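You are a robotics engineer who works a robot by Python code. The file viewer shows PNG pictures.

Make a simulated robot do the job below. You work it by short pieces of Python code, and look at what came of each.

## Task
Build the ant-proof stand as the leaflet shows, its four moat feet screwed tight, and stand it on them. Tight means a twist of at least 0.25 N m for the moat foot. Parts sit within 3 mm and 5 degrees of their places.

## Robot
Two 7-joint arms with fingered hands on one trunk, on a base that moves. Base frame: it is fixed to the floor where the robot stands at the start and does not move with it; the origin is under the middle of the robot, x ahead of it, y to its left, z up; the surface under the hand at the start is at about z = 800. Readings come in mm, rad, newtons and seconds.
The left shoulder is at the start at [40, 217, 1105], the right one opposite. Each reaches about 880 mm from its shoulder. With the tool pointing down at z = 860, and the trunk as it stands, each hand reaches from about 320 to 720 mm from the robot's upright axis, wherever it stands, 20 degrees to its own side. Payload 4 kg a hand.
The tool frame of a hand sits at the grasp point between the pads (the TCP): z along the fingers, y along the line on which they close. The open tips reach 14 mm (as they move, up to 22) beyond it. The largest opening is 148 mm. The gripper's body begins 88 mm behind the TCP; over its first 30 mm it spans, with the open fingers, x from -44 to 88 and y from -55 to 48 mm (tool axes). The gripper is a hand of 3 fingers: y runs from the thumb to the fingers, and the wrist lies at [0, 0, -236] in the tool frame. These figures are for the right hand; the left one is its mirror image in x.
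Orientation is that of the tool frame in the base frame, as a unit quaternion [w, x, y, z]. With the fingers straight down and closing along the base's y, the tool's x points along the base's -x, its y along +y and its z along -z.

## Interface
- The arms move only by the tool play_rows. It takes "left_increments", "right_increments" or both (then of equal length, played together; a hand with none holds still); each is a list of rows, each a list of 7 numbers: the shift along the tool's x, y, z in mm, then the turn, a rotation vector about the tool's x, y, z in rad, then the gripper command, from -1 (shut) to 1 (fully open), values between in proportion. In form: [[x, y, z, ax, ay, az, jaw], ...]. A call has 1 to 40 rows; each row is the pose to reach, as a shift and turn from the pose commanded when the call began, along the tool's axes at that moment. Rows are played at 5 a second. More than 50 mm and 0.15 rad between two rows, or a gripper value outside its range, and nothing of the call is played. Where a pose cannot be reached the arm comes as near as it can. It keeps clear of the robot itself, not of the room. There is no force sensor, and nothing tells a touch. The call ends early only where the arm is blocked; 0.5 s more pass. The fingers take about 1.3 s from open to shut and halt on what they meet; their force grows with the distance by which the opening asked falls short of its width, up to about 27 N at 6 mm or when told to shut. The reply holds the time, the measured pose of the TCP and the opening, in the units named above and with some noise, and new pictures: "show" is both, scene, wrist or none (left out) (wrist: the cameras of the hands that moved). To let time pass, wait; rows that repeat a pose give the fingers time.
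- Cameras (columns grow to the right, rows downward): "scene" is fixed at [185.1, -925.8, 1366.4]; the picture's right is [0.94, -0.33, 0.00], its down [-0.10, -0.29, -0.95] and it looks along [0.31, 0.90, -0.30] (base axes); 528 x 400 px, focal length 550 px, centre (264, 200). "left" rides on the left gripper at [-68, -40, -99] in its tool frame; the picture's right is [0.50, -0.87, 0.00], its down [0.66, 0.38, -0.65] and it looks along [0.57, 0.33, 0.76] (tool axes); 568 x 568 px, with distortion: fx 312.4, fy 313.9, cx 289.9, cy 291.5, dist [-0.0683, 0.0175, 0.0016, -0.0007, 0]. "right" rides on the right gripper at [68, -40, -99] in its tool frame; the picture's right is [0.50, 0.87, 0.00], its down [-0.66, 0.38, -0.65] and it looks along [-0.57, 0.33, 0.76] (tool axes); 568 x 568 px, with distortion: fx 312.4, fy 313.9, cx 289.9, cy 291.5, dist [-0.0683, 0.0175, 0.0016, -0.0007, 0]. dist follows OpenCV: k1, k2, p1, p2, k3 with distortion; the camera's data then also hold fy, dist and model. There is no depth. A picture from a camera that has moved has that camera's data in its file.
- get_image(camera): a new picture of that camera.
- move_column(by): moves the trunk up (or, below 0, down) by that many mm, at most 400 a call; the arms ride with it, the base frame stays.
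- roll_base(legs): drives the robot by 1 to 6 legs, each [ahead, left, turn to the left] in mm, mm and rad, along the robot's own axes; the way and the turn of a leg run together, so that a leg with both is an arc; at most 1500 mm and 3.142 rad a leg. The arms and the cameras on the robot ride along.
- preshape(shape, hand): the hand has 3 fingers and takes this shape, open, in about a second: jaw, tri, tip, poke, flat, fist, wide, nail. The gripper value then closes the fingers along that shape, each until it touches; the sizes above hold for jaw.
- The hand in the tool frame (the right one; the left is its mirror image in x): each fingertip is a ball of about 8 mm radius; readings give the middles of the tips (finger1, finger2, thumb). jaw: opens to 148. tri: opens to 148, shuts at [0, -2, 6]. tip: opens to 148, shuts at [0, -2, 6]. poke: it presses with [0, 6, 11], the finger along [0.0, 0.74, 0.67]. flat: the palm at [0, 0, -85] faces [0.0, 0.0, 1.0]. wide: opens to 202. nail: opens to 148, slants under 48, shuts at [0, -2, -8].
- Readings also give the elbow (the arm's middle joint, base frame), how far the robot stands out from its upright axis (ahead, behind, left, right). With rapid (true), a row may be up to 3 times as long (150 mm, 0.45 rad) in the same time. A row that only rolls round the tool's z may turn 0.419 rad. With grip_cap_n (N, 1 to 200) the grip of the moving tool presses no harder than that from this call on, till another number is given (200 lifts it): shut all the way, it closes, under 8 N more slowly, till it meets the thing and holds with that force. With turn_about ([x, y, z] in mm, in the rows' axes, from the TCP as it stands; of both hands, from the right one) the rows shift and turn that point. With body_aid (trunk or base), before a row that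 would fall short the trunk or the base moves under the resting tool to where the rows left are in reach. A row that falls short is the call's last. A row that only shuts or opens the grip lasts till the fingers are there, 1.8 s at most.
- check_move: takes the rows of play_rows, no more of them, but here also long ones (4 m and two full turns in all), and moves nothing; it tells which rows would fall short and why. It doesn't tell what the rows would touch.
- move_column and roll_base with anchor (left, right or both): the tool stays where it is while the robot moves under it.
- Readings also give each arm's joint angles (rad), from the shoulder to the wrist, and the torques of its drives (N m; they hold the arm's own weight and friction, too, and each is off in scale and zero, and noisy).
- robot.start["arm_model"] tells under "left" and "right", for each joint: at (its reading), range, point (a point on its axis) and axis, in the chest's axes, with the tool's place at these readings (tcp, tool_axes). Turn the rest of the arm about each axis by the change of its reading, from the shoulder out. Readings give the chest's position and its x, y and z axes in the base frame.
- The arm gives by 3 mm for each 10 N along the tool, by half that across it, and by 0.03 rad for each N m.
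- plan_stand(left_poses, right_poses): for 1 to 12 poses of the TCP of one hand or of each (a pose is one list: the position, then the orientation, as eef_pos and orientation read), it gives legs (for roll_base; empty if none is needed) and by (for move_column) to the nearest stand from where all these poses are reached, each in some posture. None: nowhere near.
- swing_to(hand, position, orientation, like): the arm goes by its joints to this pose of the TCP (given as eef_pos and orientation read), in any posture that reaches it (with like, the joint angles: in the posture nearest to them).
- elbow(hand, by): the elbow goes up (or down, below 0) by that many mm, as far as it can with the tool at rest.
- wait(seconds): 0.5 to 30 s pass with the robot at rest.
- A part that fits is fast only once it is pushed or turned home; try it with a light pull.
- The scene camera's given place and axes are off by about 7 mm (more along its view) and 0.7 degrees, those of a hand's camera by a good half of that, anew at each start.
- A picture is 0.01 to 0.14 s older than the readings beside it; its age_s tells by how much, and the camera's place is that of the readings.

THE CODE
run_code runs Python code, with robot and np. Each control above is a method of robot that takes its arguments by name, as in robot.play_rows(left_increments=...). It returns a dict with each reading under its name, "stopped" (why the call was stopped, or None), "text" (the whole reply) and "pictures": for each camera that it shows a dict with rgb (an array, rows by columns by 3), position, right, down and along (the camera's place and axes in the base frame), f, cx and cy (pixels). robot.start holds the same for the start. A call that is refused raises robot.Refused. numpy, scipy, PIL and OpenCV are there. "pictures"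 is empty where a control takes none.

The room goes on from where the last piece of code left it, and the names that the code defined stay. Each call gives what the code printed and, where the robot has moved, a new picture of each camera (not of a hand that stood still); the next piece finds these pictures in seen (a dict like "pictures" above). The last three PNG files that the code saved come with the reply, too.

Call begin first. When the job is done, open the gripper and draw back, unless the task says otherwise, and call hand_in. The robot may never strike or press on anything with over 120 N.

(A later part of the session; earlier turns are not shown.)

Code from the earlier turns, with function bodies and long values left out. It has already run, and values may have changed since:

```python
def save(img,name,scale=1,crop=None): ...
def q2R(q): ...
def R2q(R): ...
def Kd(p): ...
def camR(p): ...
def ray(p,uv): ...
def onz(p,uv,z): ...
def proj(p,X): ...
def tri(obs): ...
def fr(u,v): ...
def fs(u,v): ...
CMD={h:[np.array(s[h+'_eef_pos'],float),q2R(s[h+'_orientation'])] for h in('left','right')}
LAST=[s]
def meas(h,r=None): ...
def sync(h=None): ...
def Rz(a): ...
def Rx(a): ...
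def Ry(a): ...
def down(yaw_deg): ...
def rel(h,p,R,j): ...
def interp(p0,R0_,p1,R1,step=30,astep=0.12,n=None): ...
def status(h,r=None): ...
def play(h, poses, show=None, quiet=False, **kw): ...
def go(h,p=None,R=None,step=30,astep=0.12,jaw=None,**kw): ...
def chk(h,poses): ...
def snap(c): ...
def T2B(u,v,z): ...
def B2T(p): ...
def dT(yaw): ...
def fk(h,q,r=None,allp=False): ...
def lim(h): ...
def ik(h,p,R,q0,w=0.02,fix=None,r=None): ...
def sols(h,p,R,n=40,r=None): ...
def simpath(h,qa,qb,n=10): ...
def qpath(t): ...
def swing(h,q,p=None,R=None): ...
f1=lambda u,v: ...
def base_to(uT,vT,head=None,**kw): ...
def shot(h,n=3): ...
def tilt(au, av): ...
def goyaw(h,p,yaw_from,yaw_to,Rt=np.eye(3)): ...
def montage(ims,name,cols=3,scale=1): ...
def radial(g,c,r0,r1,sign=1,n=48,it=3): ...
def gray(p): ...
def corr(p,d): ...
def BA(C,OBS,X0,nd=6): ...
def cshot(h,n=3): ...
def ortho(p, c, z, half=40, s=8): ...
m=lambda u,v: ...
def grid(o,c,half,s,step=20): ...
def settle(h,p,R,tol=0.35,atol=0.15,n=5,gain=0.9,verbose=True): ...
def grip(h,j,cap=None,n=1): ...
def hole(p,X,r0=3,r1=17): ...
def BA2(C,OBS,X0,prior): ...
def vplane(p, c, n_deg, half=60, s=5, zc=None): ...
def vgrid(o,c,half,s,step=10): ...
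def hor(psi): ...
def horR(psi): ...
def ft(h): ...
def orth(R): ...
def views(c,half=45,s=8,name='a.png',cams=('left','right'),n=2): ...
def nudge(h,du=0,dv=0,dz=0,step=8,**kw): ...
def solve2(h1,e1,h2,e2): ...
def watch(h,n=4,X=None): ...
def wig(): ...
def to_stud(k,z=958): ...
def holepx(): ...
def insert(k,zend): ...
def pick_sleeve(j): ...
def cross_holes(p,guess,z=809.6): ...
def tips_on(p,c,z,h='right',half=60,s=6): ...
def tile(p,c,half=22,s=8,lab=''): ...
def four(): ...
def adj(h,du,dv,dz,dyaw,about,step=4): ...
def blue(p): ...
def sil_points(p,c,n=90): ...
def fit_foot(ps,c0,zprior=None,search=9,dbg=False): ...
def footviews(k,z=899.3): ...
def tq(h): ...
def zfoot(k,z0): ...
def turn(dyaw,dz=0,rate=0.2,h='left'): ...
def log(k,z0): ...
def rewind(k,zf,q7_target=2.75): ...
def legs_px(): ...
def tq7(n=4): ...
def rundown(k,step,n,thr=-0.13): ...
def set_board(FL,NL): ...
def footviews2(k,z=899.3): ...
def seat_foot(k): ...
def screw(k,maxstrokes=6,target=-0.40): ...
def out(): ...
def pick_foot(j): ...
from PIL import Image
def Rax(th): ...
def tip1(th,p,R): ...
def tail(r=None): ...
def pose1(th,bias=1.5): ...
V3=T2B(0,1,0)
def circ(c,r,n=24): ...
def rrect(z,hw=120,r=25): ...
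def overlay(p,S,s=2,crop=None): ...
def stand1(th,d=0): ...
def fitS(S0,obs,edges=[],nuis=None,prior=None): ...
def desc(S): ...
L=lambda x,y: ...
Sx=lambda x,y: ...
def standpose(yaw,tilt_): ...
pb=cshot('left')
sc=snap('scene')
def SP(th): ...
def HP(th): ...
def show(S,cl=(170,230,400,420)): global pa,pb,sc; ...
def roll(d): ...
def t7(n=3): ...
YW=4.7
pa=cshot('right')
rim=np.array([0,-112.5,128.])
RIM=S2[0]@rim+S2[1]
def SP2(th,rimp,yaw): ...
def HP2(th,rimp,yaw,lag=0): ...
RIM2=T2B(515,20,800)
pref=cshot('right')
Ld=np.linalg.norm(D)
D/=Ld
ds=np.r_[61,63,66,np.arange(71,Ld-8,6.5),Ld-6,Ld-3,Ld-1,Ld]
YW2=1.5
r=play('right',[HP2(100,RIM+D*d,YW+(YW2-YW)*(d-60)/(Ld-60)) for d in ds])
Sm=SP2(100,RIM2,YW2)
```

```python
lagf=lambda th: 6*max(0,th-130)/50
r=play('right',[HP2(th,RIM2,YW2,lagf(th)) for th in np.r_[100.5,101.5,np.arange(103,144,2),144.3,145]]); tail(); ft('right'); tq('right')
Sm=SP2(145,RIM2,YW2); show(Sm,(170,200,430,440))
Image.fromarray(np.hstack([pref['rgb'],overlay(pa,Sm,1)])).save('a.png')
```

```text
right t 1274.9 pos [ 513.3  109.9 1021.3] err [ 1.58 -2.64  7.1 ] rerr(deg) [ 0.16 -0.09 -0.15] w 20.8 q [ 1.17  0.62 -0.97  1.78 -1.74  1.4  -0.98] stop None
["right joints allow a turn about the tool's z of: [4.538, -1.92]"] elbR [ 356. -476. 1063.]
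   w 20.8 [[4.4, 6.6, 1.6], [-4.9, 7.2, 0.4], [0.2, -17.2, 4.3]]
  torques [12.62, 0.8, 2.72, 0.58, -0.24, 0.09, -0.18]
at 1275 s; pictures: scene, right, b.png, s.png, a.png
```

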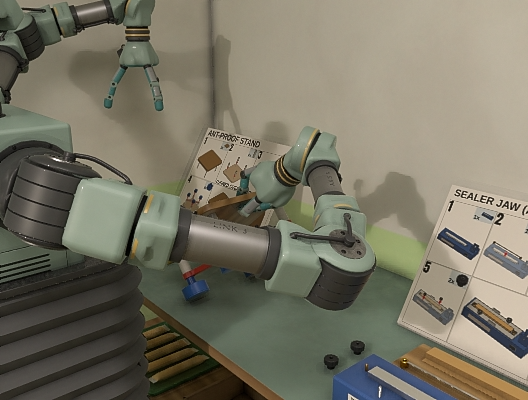

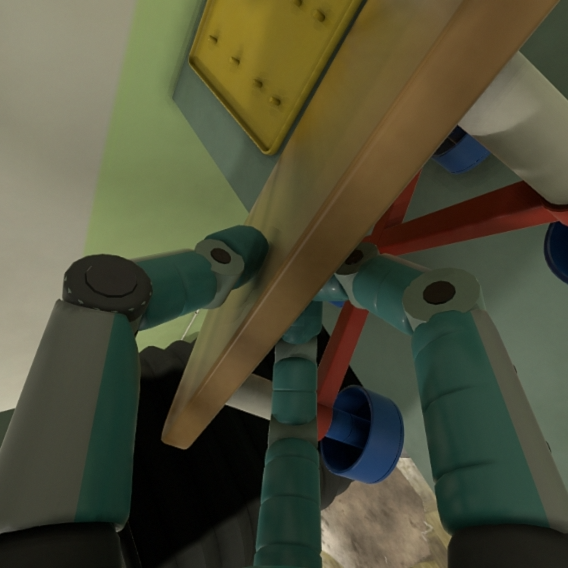

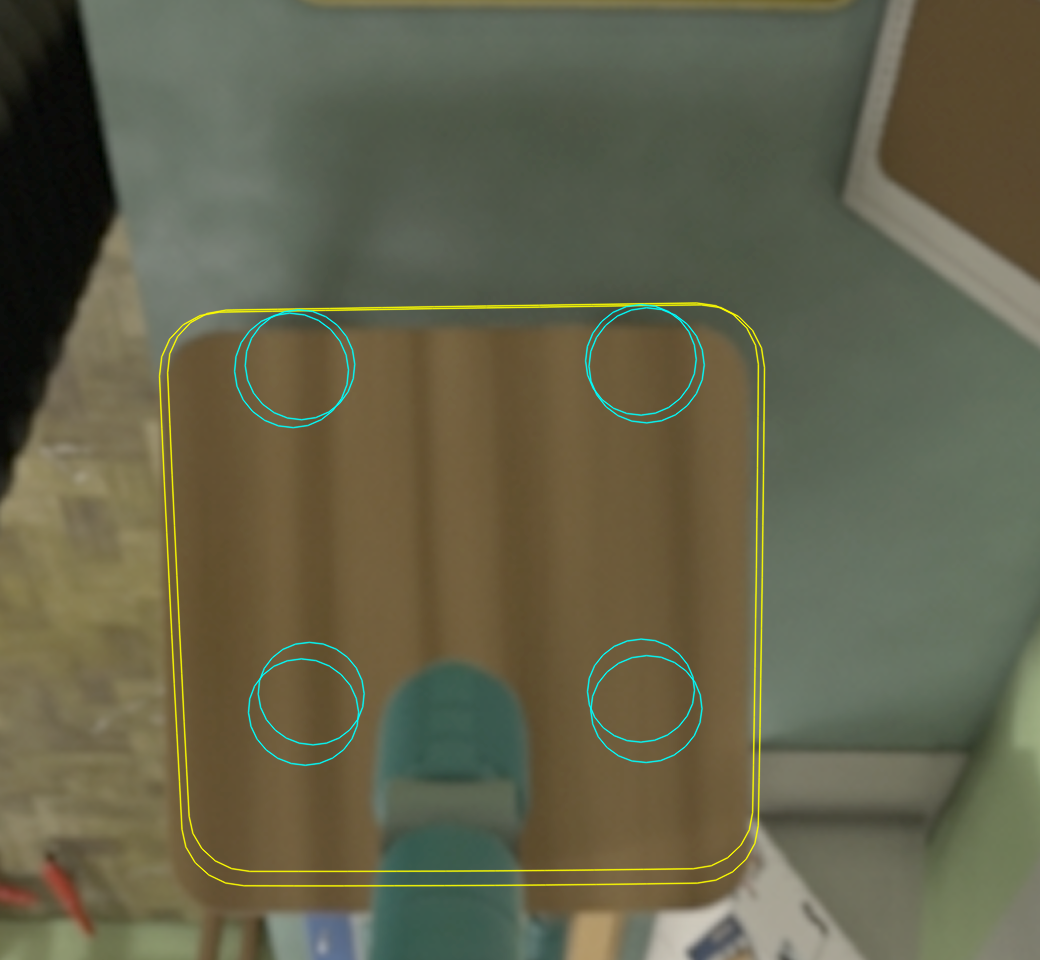

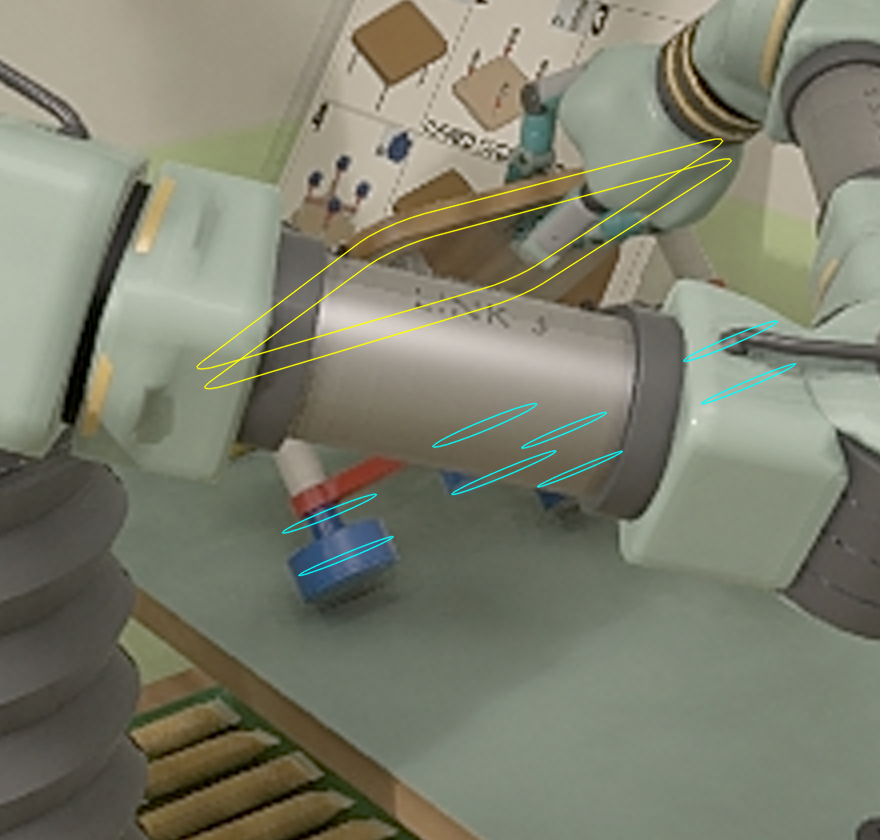

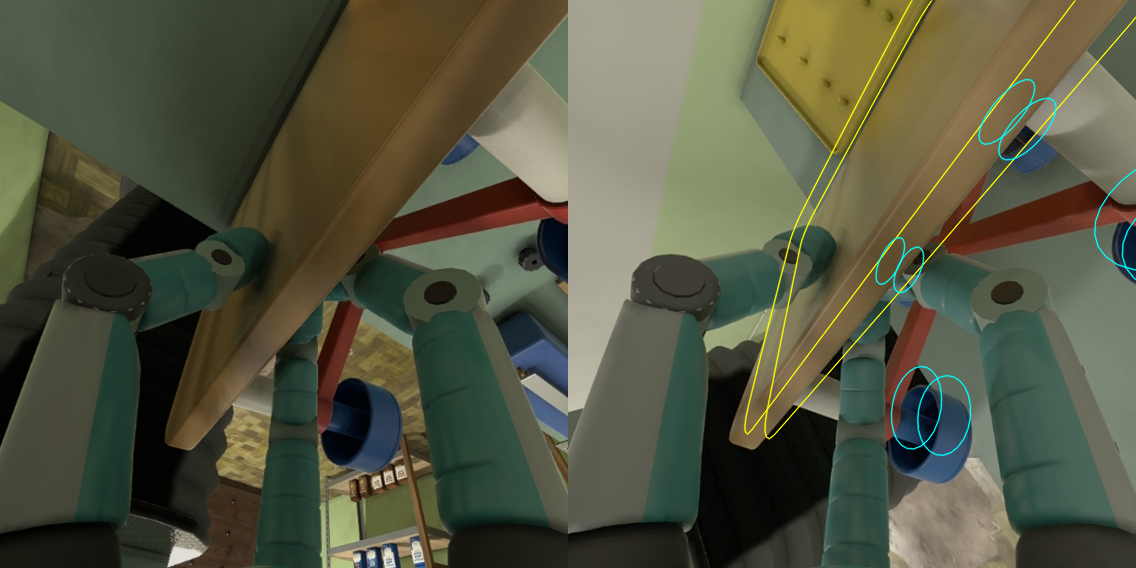

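```python
pm,Rm=meas('right')
go('right',pm+np.array([0,0,-0.5]),CMD['right'][1],step=2); tq('right'); ft('right')
def est(yaw):
    pm,Rm=meas('right'); c=pm+Rm@np.array([0,-4.7,6]); L_=np.hypot(199.5,122); th0=90+np.degrees(np.arctan2(122,199.5))
    th=th0+np.degrees(np.arccos((c[2]-800)/L_)); R=standpose(yaw,th); rp=c-R@(np.array([0,87,6.])-rim)
    print('theta',th,'rim',B2T(rp)); return th,rp
th,RIM3=est(1.0)
Sm=SP2(th,RIM3,1.0); show(Sm,(170,200,430,440))
Image.fromarray(overlay(pa,Sm,2)).save('a.png')
```

```text
right t 1276.3 pos [ 514.   110.6 1021.2] err [0.7 0.7 0.4] rerr(deg) [-0.18  0.   -0.22] w 20.7 q [ 1.18  0.62 -0.97  1.78 -1.74  1.4  -0.98] stop None
  torques [18.35, 2.11, 7.47, 1.0, 0.58, -0.6, -0.11]
   w 20.7 [[4.5, 8.0, 0.8], [-5.0, 8.2, 1.0], [-0.7, -15.8, 5.1]]
theta 140.26429441148906 rim [517.58  -0.63 800.  ]
at 1276 s; pictures: scene, b.png, s.png, a.png
```

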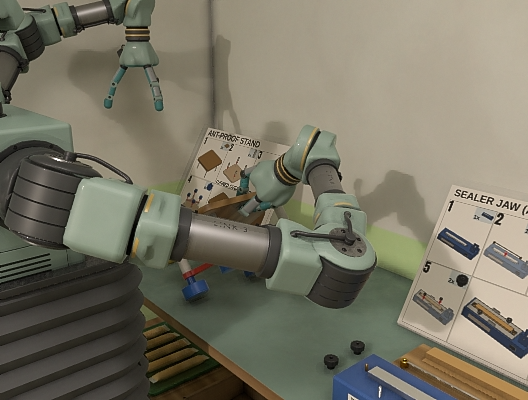

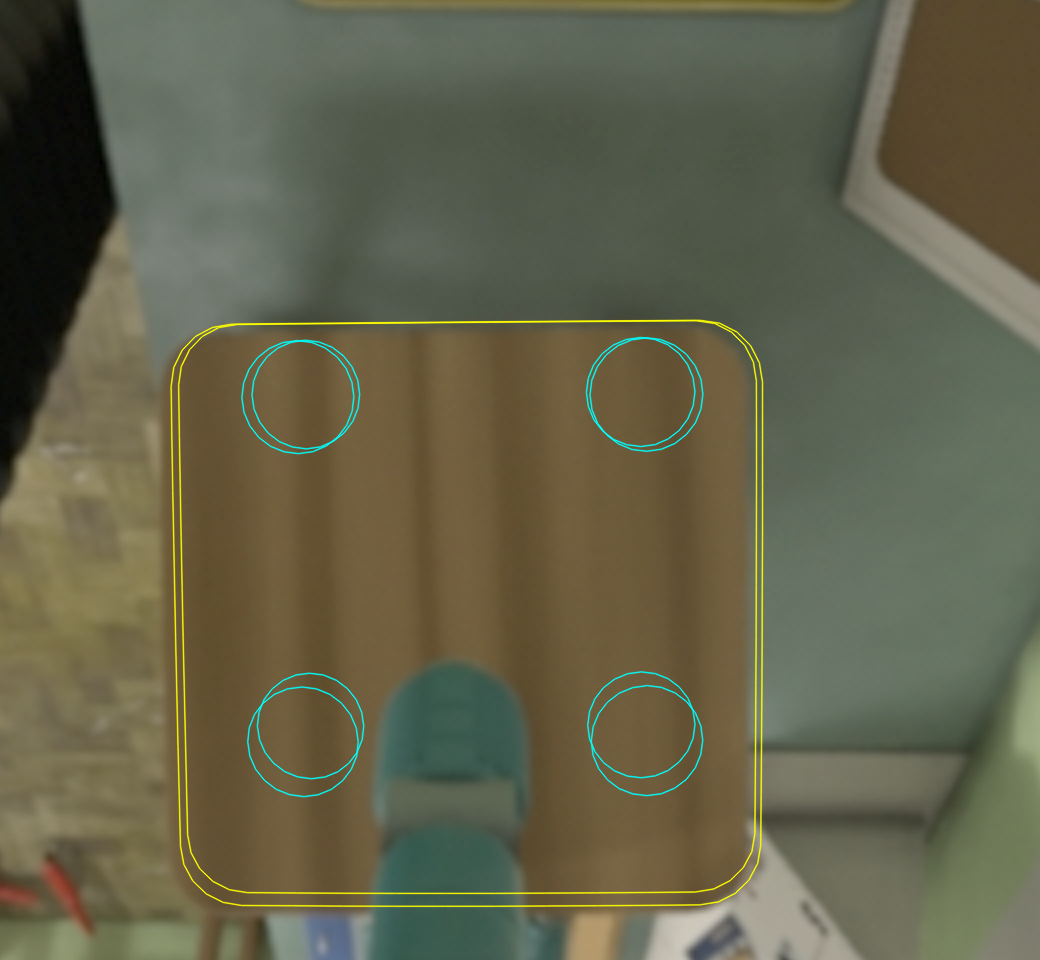

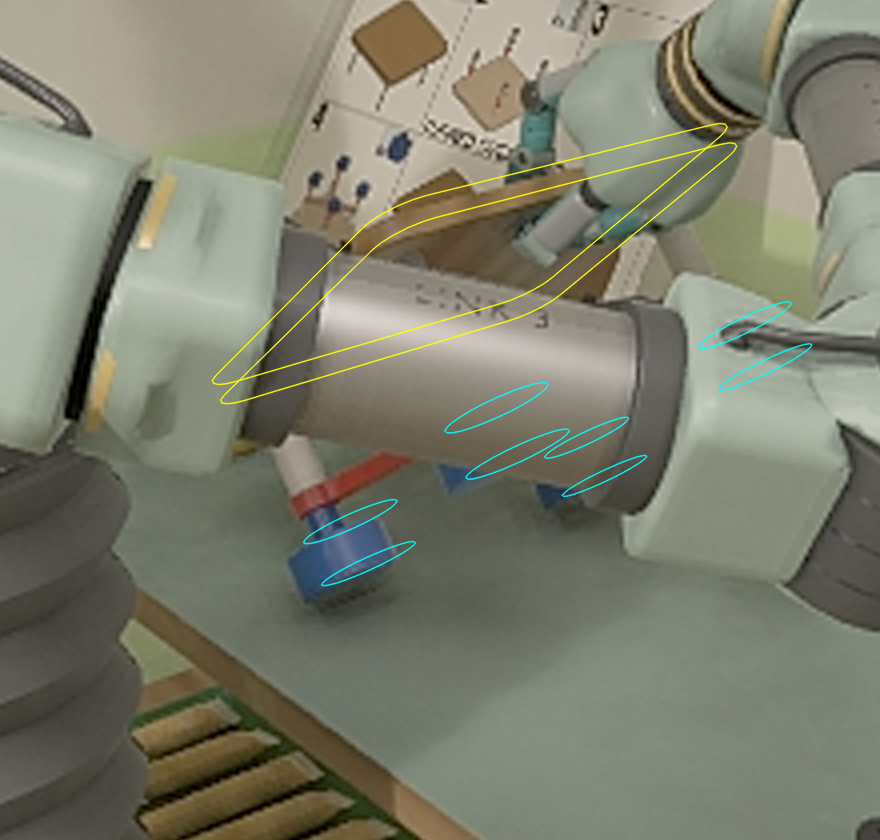

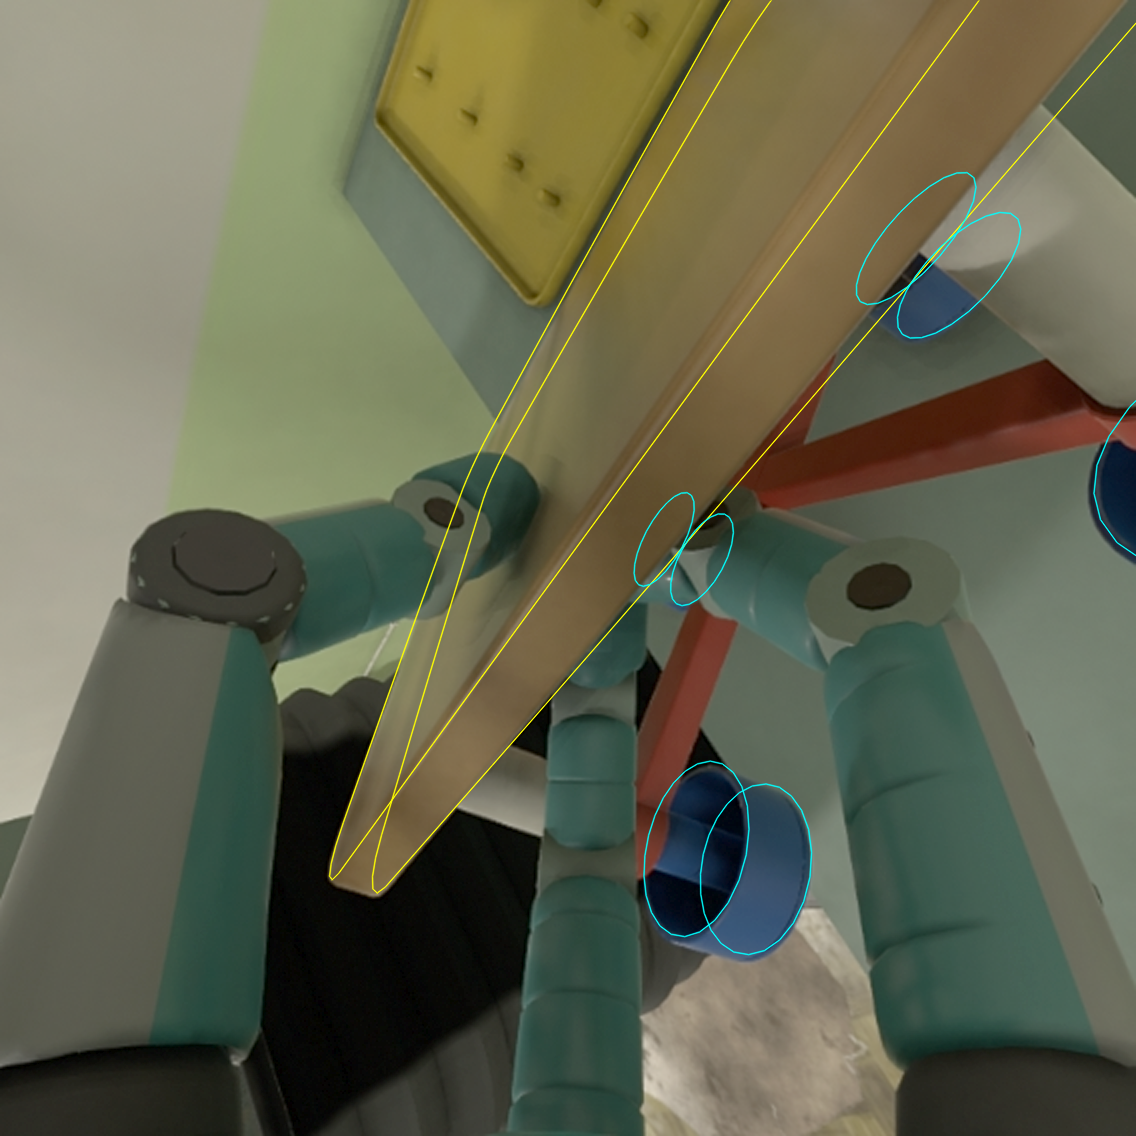

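```python
YW3=1.3; th,RIM3=est(YW3)
lag0=th-(145-lagf(145))
lag2=lambda t: lag0+(8-lag0)*(t-th)/(180-th)
print(lag0,B2T(HP2(th,RIM3,YW3,lag0)[0]),B2T(CMD['right'][0]))
r=play('right',[HP2(t,RIM3,YW3,lag2(t)) for t in np.r_[141,142,np.arange(143.5,159,1.8),159.4,160]]); tail(); ft('right'); tq('right')
P,RR,pts,ax=fk('right',np.array(LAST[0]['right_joint angles']),allp=True); print([B2T(x).round() for x in pts[3:]])
Sm=SP2(160,RIM3,YW3); show(Sm,(170,200,430,440))
```

```text
theta 140.26429441148906 rim [517.18  -0.64 800.  ]
-2.9357055885109276 [ 519.07  -83.67 1021.18] [ 518.16  -84.06 1020.8 ]
right t 1279.2 pos [539.7  44.2 982.9] err [-1.22 -1.74  2.07] rerr(deg) [-0.14  0.08  0.08] w 20.4 q [ 0.9   0.76 -0.8   1.69 -1.46  1.33 -1.38] stop None
["right joints allow a turn about the tool's z of: [5.411, -1.571]"] elbR [ 294. -517. 1008.]
   w 20.4 [[4.5, 8.0, 0.8], [-5.0, 8.2, 1.0], [-0.2, -15.7, 3.9]]
  torques [15.52, 4.54, 6.36, 2.16, 0.8, -0.01, -0.15]
[array([ 294., -522., 1007.]), array([ 380., -487., 1019.]), array([ 522., -375., 1073.]), array([ 521., -324., 1052.])]
at 1279 s; pictures: scene, right, b.png, s.png, a.png
```

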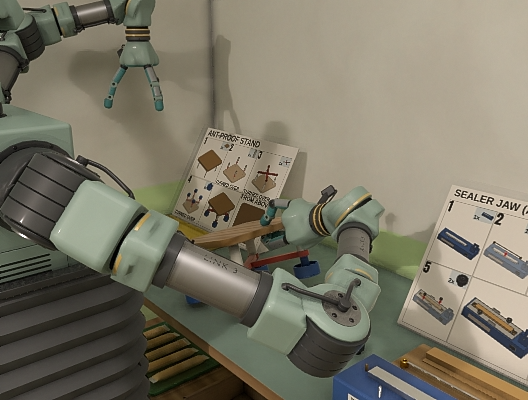

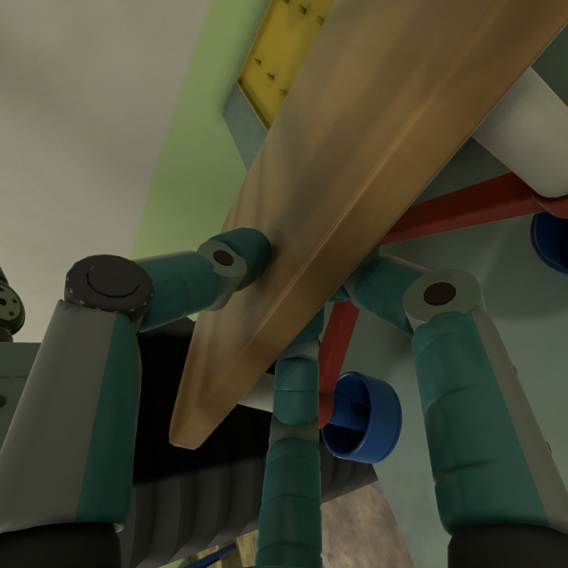

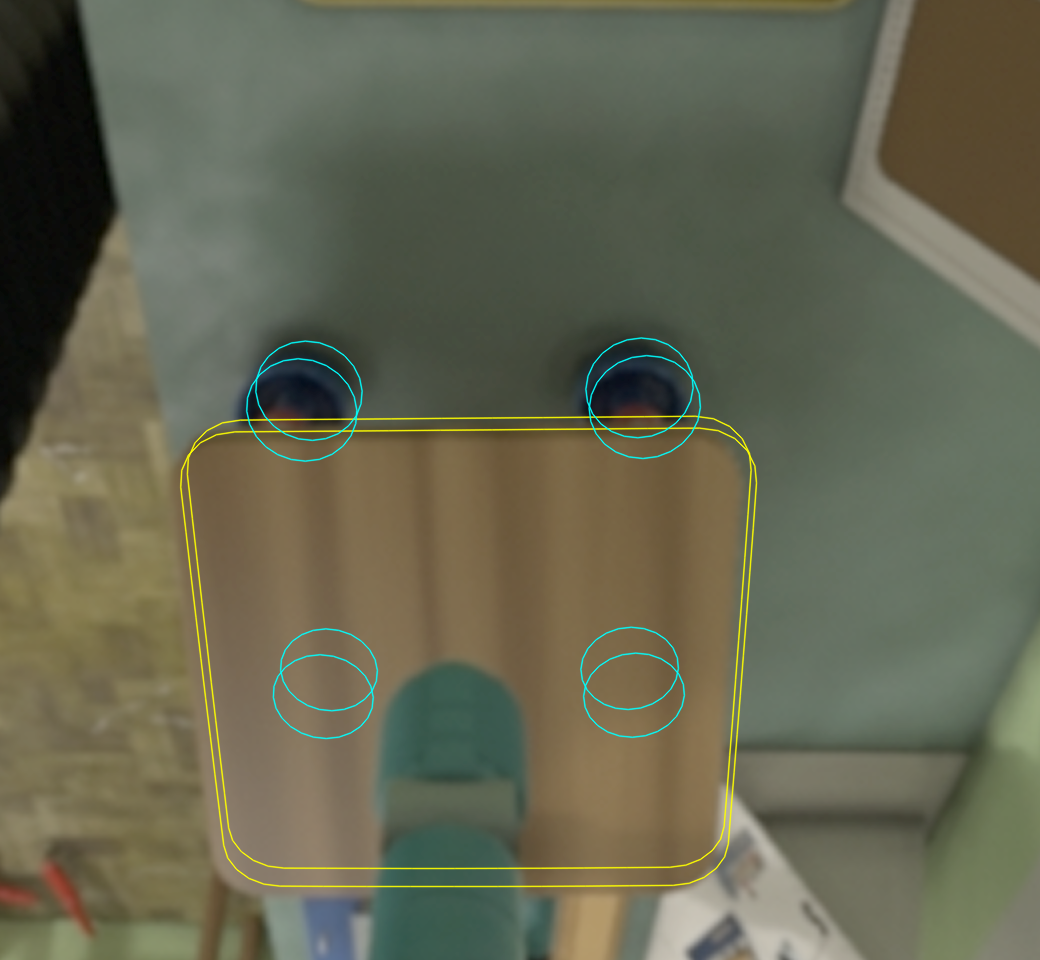

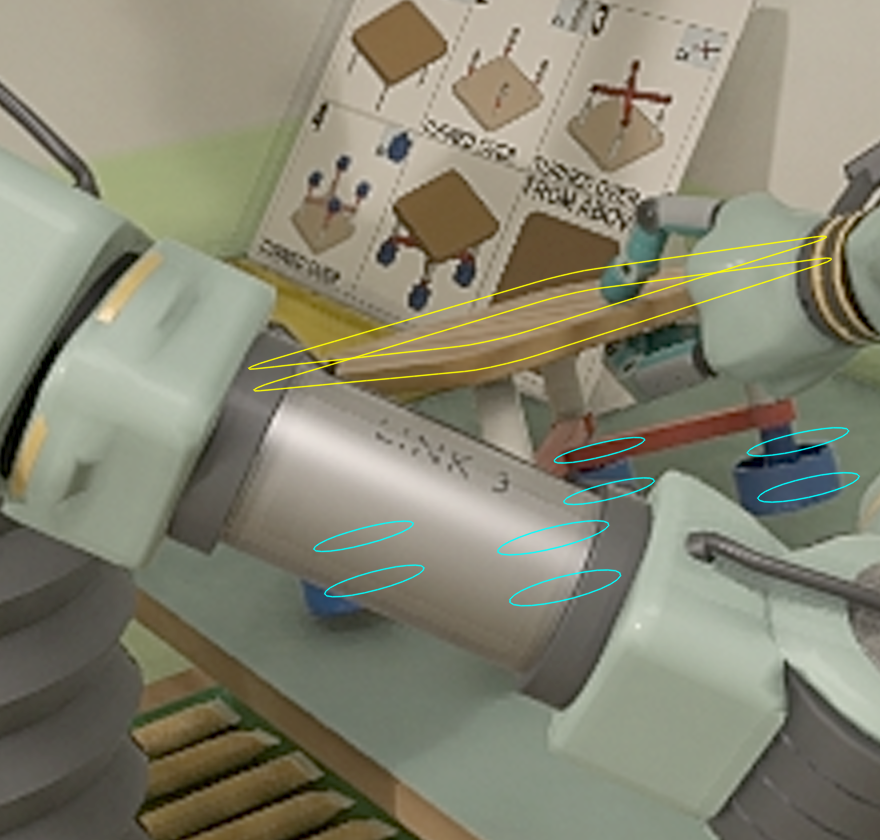

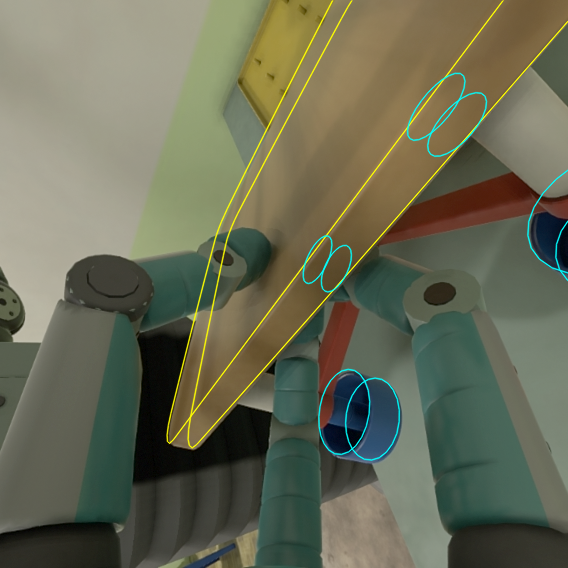

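```python
r=robot.elbow(hand='right',by=70); LAST[0]=r; status('right'); tail(); ft('right'); tq('right')
RIM3=RIM3-V3*1.5
r=play('right',[HP2(t,RIM3,YW3,lag2(t)) for t in np.r_[160.7,np.arange(162,173.1,1.5),174]]); tail(); ft('right'); tq('right')
P,RR,pts,ax=fk('right',np.array(LAST[0]['right_joint angles']),allp=True); print([B2T(x).round() for x in pts[3:]])
Sm=SP2(174,RIM3,YW3); show(Sm,(170,230,430,470))
```

```text
right t 1280.6 pos [539.5  44.1 982.6] err [-1.42 -1.84  1.77] rerr(deg) [-0.25  0.15  0.15] w 20.6 q [ 1.14  0.87 -1.21  1.68 -1.11  1.08 -1.47] stop None
[] elbR [ 302. -544. 1071.]
   w 20.6 [[4.5, 8.0, 0.8], [-5.0, 8.2, 1.0], [-0.2, -15.7, 3.9]]
  torques [16.79, 3.25, 7.26, 1.42, 0.71, -0.29, -0.18]
right t 1283.7 pos [556.5   7.1 940. ] err [-0.12 -1.04  1.12] rerr(deg) [ 0.02 -0.03 -0.12] w 20.6 q [ 0.94  0.88 -1.12  1.51 -0.92  1.21 -1.88] stop None
["right joints allow a turn about the tool's z of: [5.76, -1.222]"] elbR [ 274. -550. 1029.]
   w 20.6 [[4.1, 8.2, 0.8], [-5.7, 9.4, 1.5], [0.0, -15.8, 4.5]]
  torques [17.02, 4.6, 7.6, 1.5, 0.94, 0.3, -0.07]
[array([ 273., -549., 1029.]), array([ 363., -527., 1010.]), array([ 522., -427.,  993.]), array([ 521., -373.,  981.])]
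at 1284 s; pictures: scene, right, b.png, s.png, a.png
```

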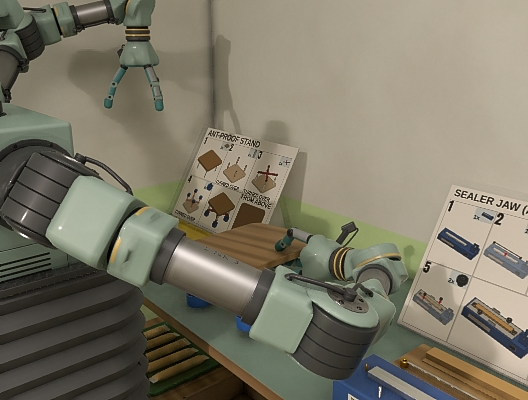

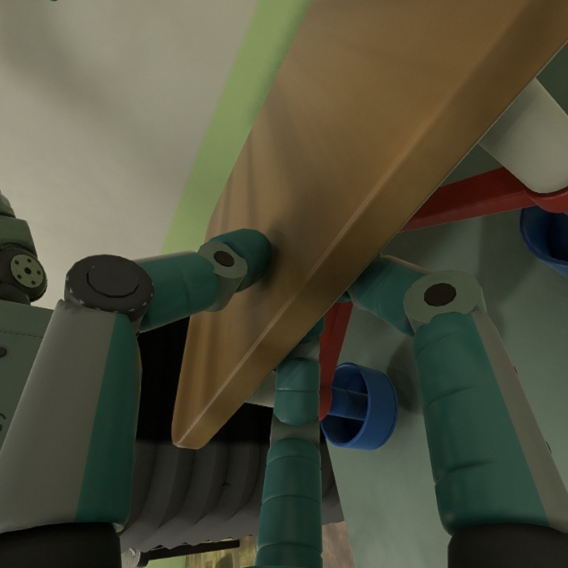

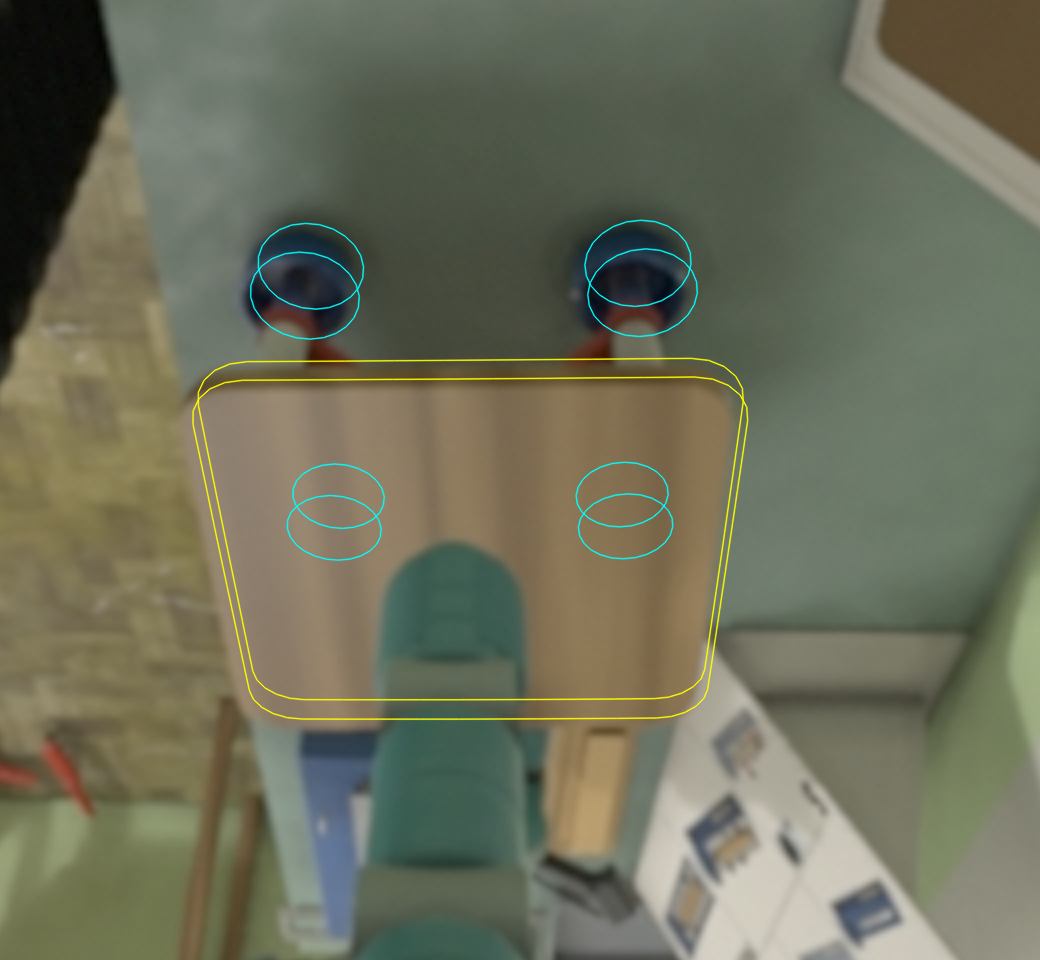

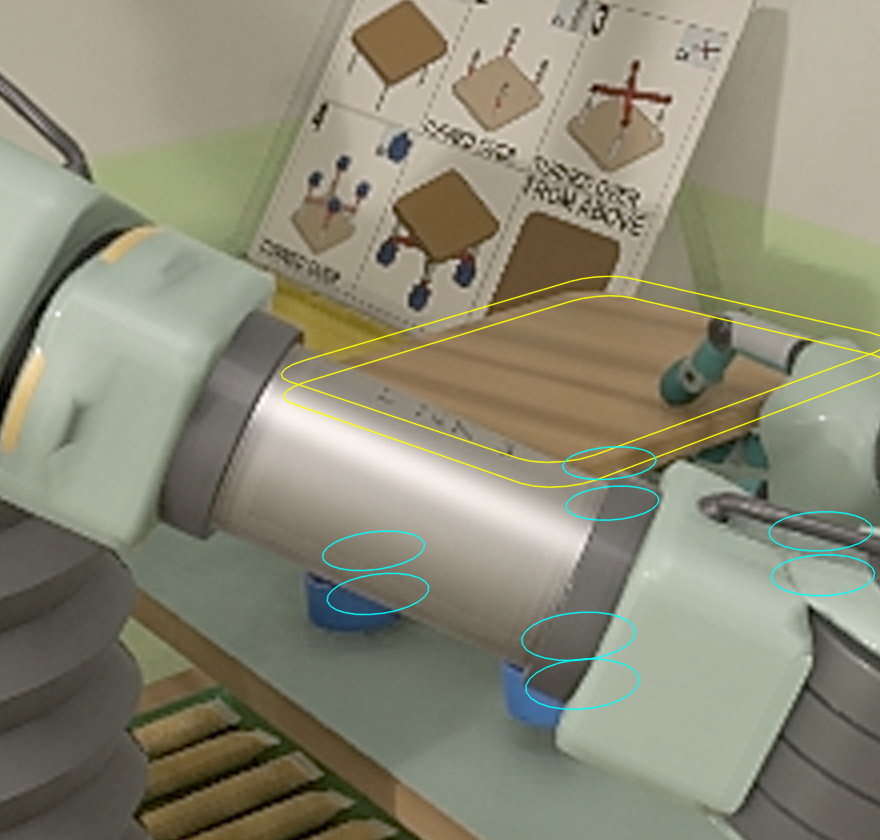

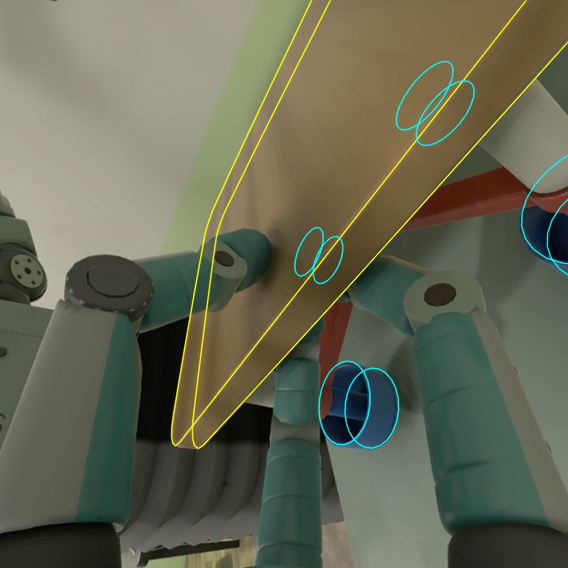

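```python
for t in (176,178,179,179.6,180,180.4):
    go('right',*HP2(t,RIM3,YW3,lag2(t)),step=2,astep=0.01,quiet=True); print(t,B2T(meas('right')[0]),B2T(CMD['right'][0]),LAST[0]['right_joint torques'])
tail(); ft('right')
Sm=SP2(180,RIM3,YW3); show(Sm,(170,230,430,470))
```

```text
176 [ 522.03 -199.67  933.2 ] [ 521.66 -199.37  932.14] [15.63, 5.11, 7.46, 2.04, 0.88, 0.5, -0.14]
178 [ 521.36 -204.13  925.5 ] [ 521.76 -203.9   925.24] [15.89, 4.9, 7.48, 2.03, 1.16, 0.67, -0.15]
179 [ 521.72 -206.52  923.4 ] [ 521.81 -206.07  921.73] [15.91, 5.25, 7.67, 1.94, 1.18, 0.65, -0.12]
179.6 [ 521.93 -207.89  919.7 ] [ 521.84 -207.35  919.6 ] [16.04, 5.28, 7.67, 1.68, 1.19, 0.52, -0.14]
180 [ 521.73 -207.6   920.4 ] [ 521.86 -208.18  918.18] [15.34, 5.72, 6.99, 1.95, 1.01, 0.7, -0.16]
180.4 [ 522.63 -209.13  918.2 ] [ 521.88 -209.01  916.75] [14.46, 6.02, 6.17, 0.78, 0.29, 0.07, -0.14]
["right joints allow a turn about the tool's z of: [5.76, -1.047]"] elbR [ 266. -542. 1008.]
   w 20.6 [[5.3, 9.2, 2.6], [-5.7, 9.4, 1.5], [0.0, -15.8, 4.5]]
at 1290 s; pictures: scene, right, b.png, s.png, a.png
```

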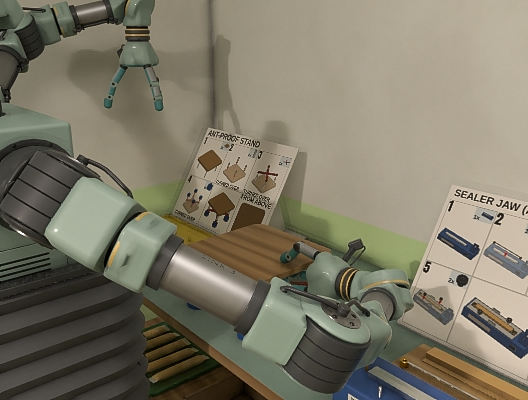

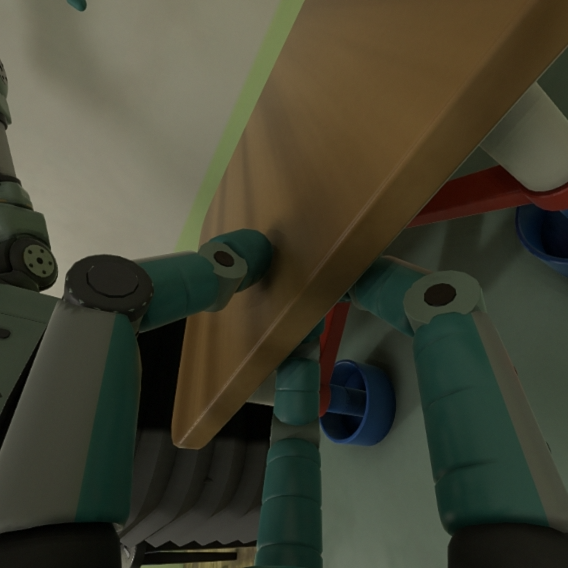

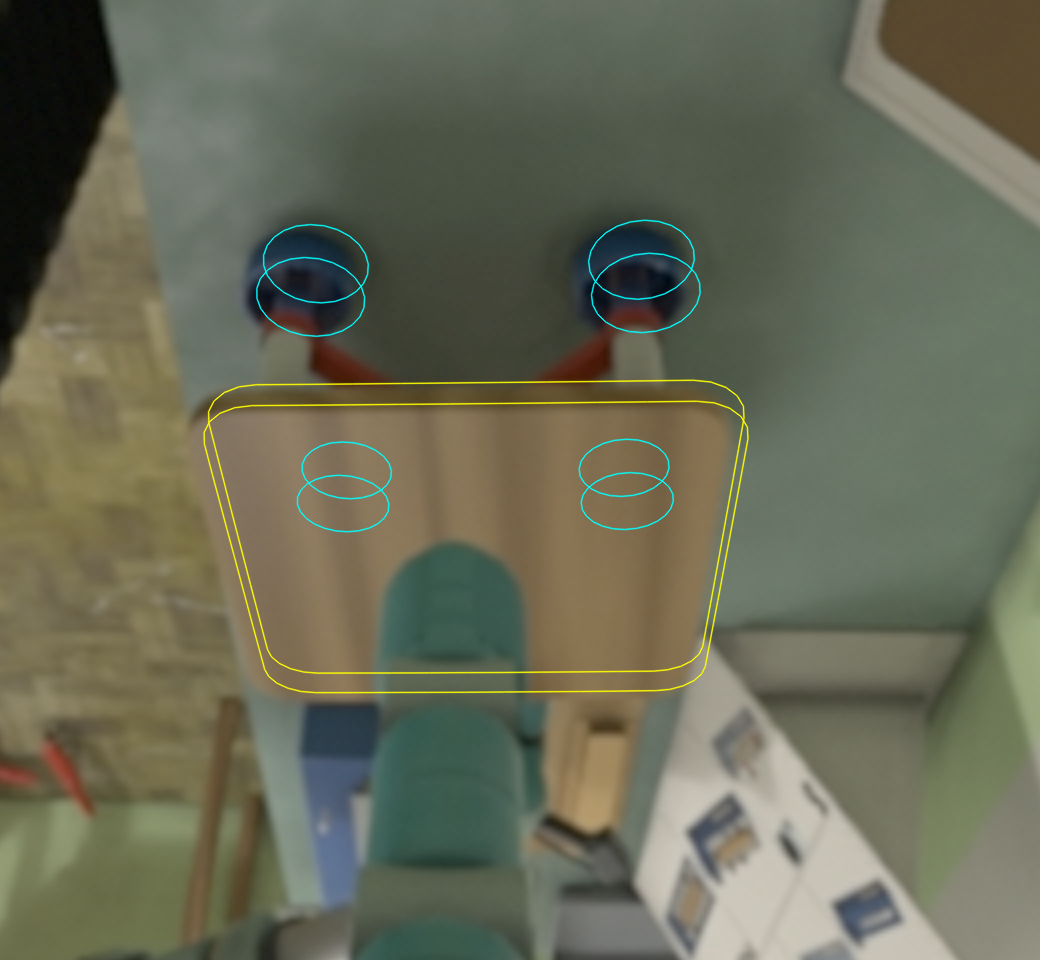

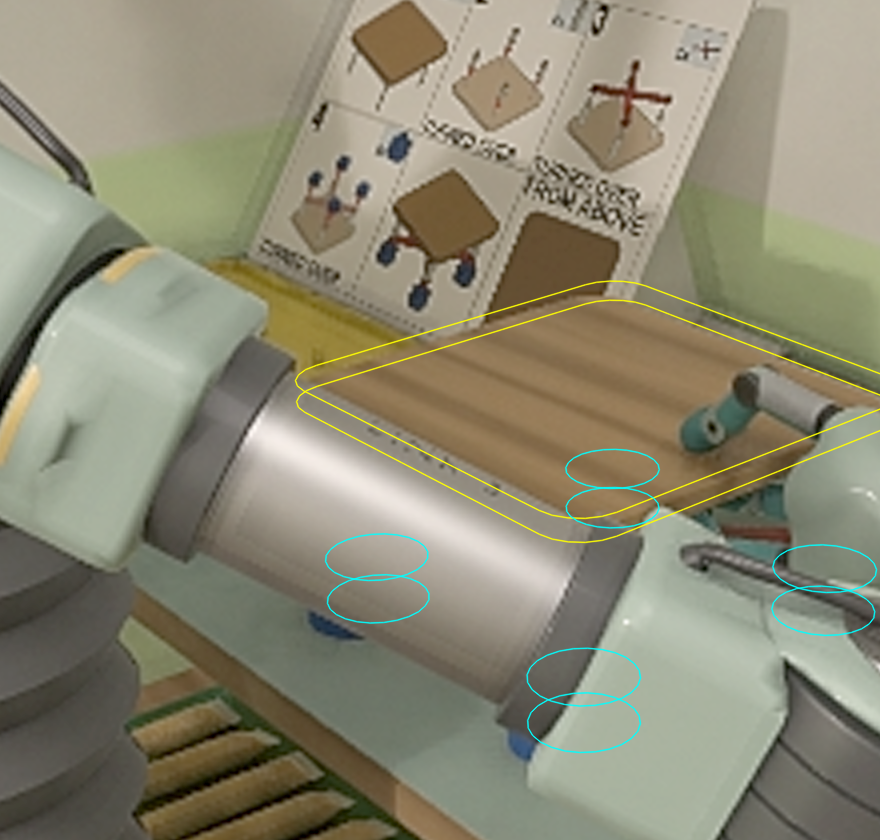

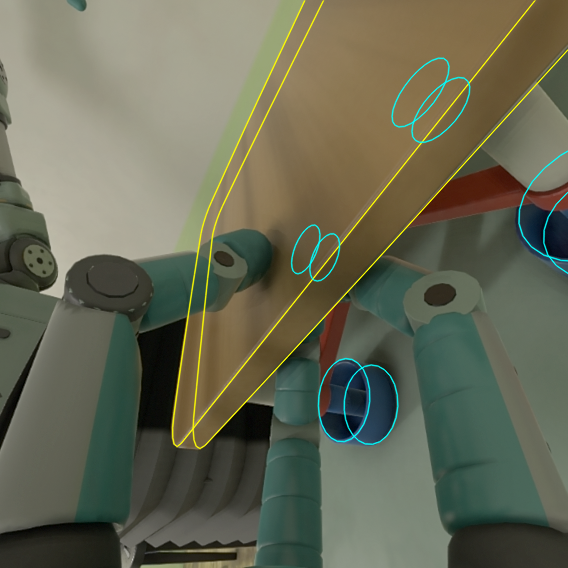

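```python
go('right',*HP2(180,RIM3,YW3,8),step=2,quiet=True)
grip('right',-0.62); grip('right',-0.45); grip('right',-0.15); status('right'); tq('right')
try:
    X=tri([(pb,(170+303/4,230+757/4)),(sc,(333+3,381-3.5))]); print(X); print(B2T(X[0] if isinstance(X,tuple) else X))
except Exception as e: print(e)
```

```text
right grip 28.9 [[20.2, 11.7, 5.7], [-19.7, 10.7, 5.8], [-1.3, -23.0, 5.4]]
right grip 39.8 [[25.1, 14.9, 5.7], [-24.7, 13.7, 6.7], [-0.3, -28.0, 5.5]]
right grip 61.4 [[34.4, 20.5, 6.1], [-34.1, 19.4, 6.0], [0.4, -38.7, 5.6]]
right t 1292.9 pos [562.1  -5.2 919. ] err [ 0.27 -0.8   0.82] rerr(deg) [-0.14 -0.24  0.14] w 61.4 q [ 0.86  0.85 -1.09  1.4  -0.88  1.31 -2.05] stop None
  torques [14.7, 6.03, 6.1, 1.39, 0.56, 0.27, -0.11]
(array([ 528.67, -284.64,  855.46]), [1.4, 2.7])
[ 389.16 -457.24  855.46]
at 1293 s; pictures: scene, right
```

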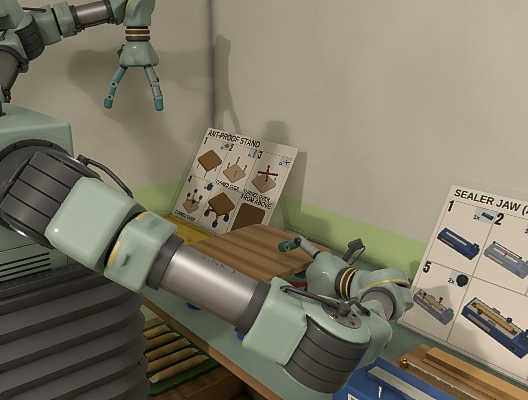

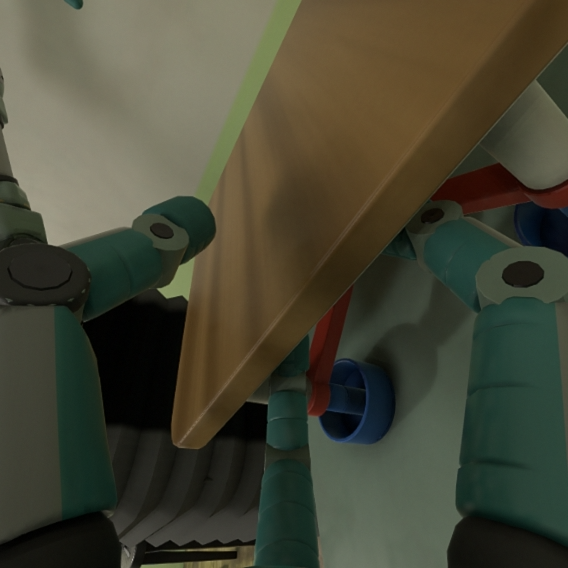

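```python
p0,Rr=CMD['right']
go('right',p0-V3*28,tilt(-3,0)@Rr,step=5,astep=0.01,quiet=True)
go('right',p0-V3*58,tilt(-8,0)@Rr,step=6,astep=0.02); tail(); tq('right')
pside=cshot('right'); Image.fromarray(overlay(pside,Sm,1)).save('a.png')
```

```text
right t 1296.4 pos [583.6 -57.5 919.3] err [0.7  0.93 1.12] rerr(deg) [ 0.04 -0.04  0.05] w 61.4 q [ 0.93  0.95 -1.13  1.37 -0.98  1.42 -2.04] stop None
["right joints allow a turn about the tool's z of: [5.76, -1.047]"] elbR [ 254. -564. 1040.]
  torques [13.92, 7.08, 6.26, 1.33, 0.55, 0.19, -0.08]
at 1296 s; pictures: scene, right, a.png
```

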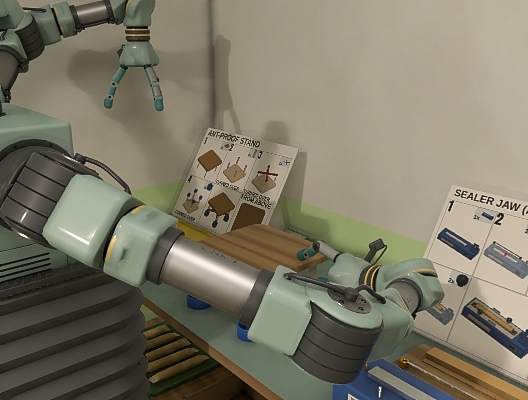

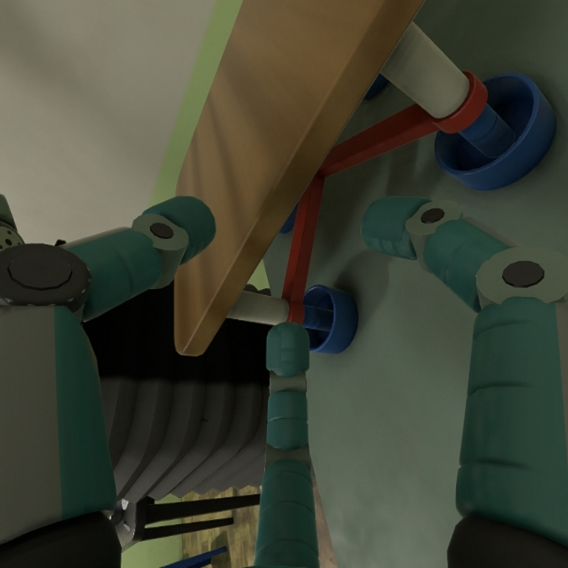

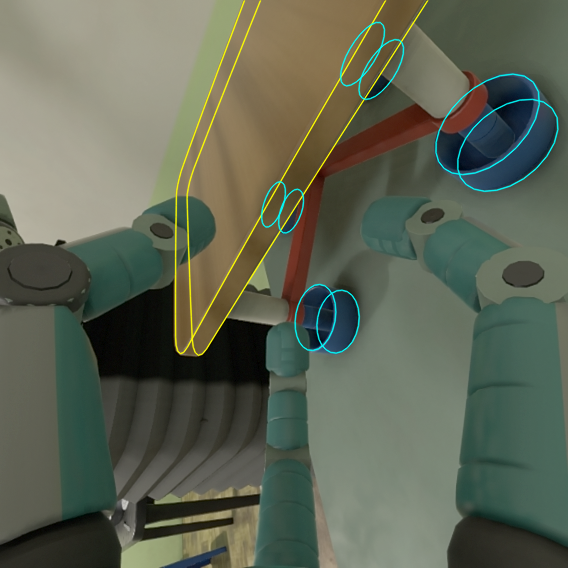

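```python
p0,Rr=CMD['right']
go('right',p0+np.array([0,0,60])-V3*5,tilt(-8,0)@Rr,step=10,astep=0.03); tail()
go('right',T2B(480,-300,1070),tilt(40,0)@dT(181),step=15,astep=0.06); tail()
go('right',T2B(430,-330,1130),dT(150),step=20,astep=0.08,jaw=1); tail()
Rl=tilt(-25,0)@dT(-240)
pl=T2B(515,150,925)
r=chk('left',[(T2B(515,220,1050),dT(-240)),(pl,Rl)])
q2,e=ik('left',pl,Rl,np.array(LAST[0]['left_joint angles'])); P,RR,pts,ax=fk('left',q2,allp=True); print(e,q2.round(2),[B2T(x).round() for x in pts[3:]])
```

```text
right t 1298.3 pos [585.3 -62.9 979. ] err [0.58 0.19 0.82] rerr(deg) [-0.2  -0.19 -0.  ] w 61.4 q [ 1.11  1.02 -1.15  1.51 -1.1   1.4  -1.78] stop None
["right joints allow a turn about the tool's z of: [5.411, -1.222]"] elbR [ 260. -576. 1085.]
right t 1300.4 pos [ 555.5 -104.6 1070.7] err [-0.69  0.55  0.7 ] rerr(deg) [ 0.16 -0.08 -0.13] w 61.6 q [ 1.57  1.11 -1.28  1.79 -1.48  1.66 -1.37] stop None
["right joints allow a turn about the tool's z of: [4.363, -1.571]"] elbR [ 252. -599. 1174.]
right t 1303.1 pos [ 519.3 -150.4 1130.2] err [-1.2   0.86  0.2 ] rerr(deg) [-0.23  0.02 -0.02] w 147.3 q [ 2.07  0.91 -1.56  1.95 -1.97  2.3  -0.79] stop None
["right joints allow a turn about the tool's z of: [4.014, -2.269]"] elbR [ 282. -554. 1287.]
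every row is in reach
left fingertips at the last pose, as now bent (base frame): [[346.0, 333.0, 902.0], [453.0, 255.0, 954.0], [478.0, 385.0, 902.0]]
5.8332119435142194e-06 [ 1.67  0.93 -1.82  1.73 -1.56  1.3   0.84] [array([ 301.,  423., 1186.]), array([ 384.,  382., 1171.]), array([ 515.,  250., 1139.]), array([ 515.,  226., 1089.])]
at 1303 s; pictures: scene, right
```

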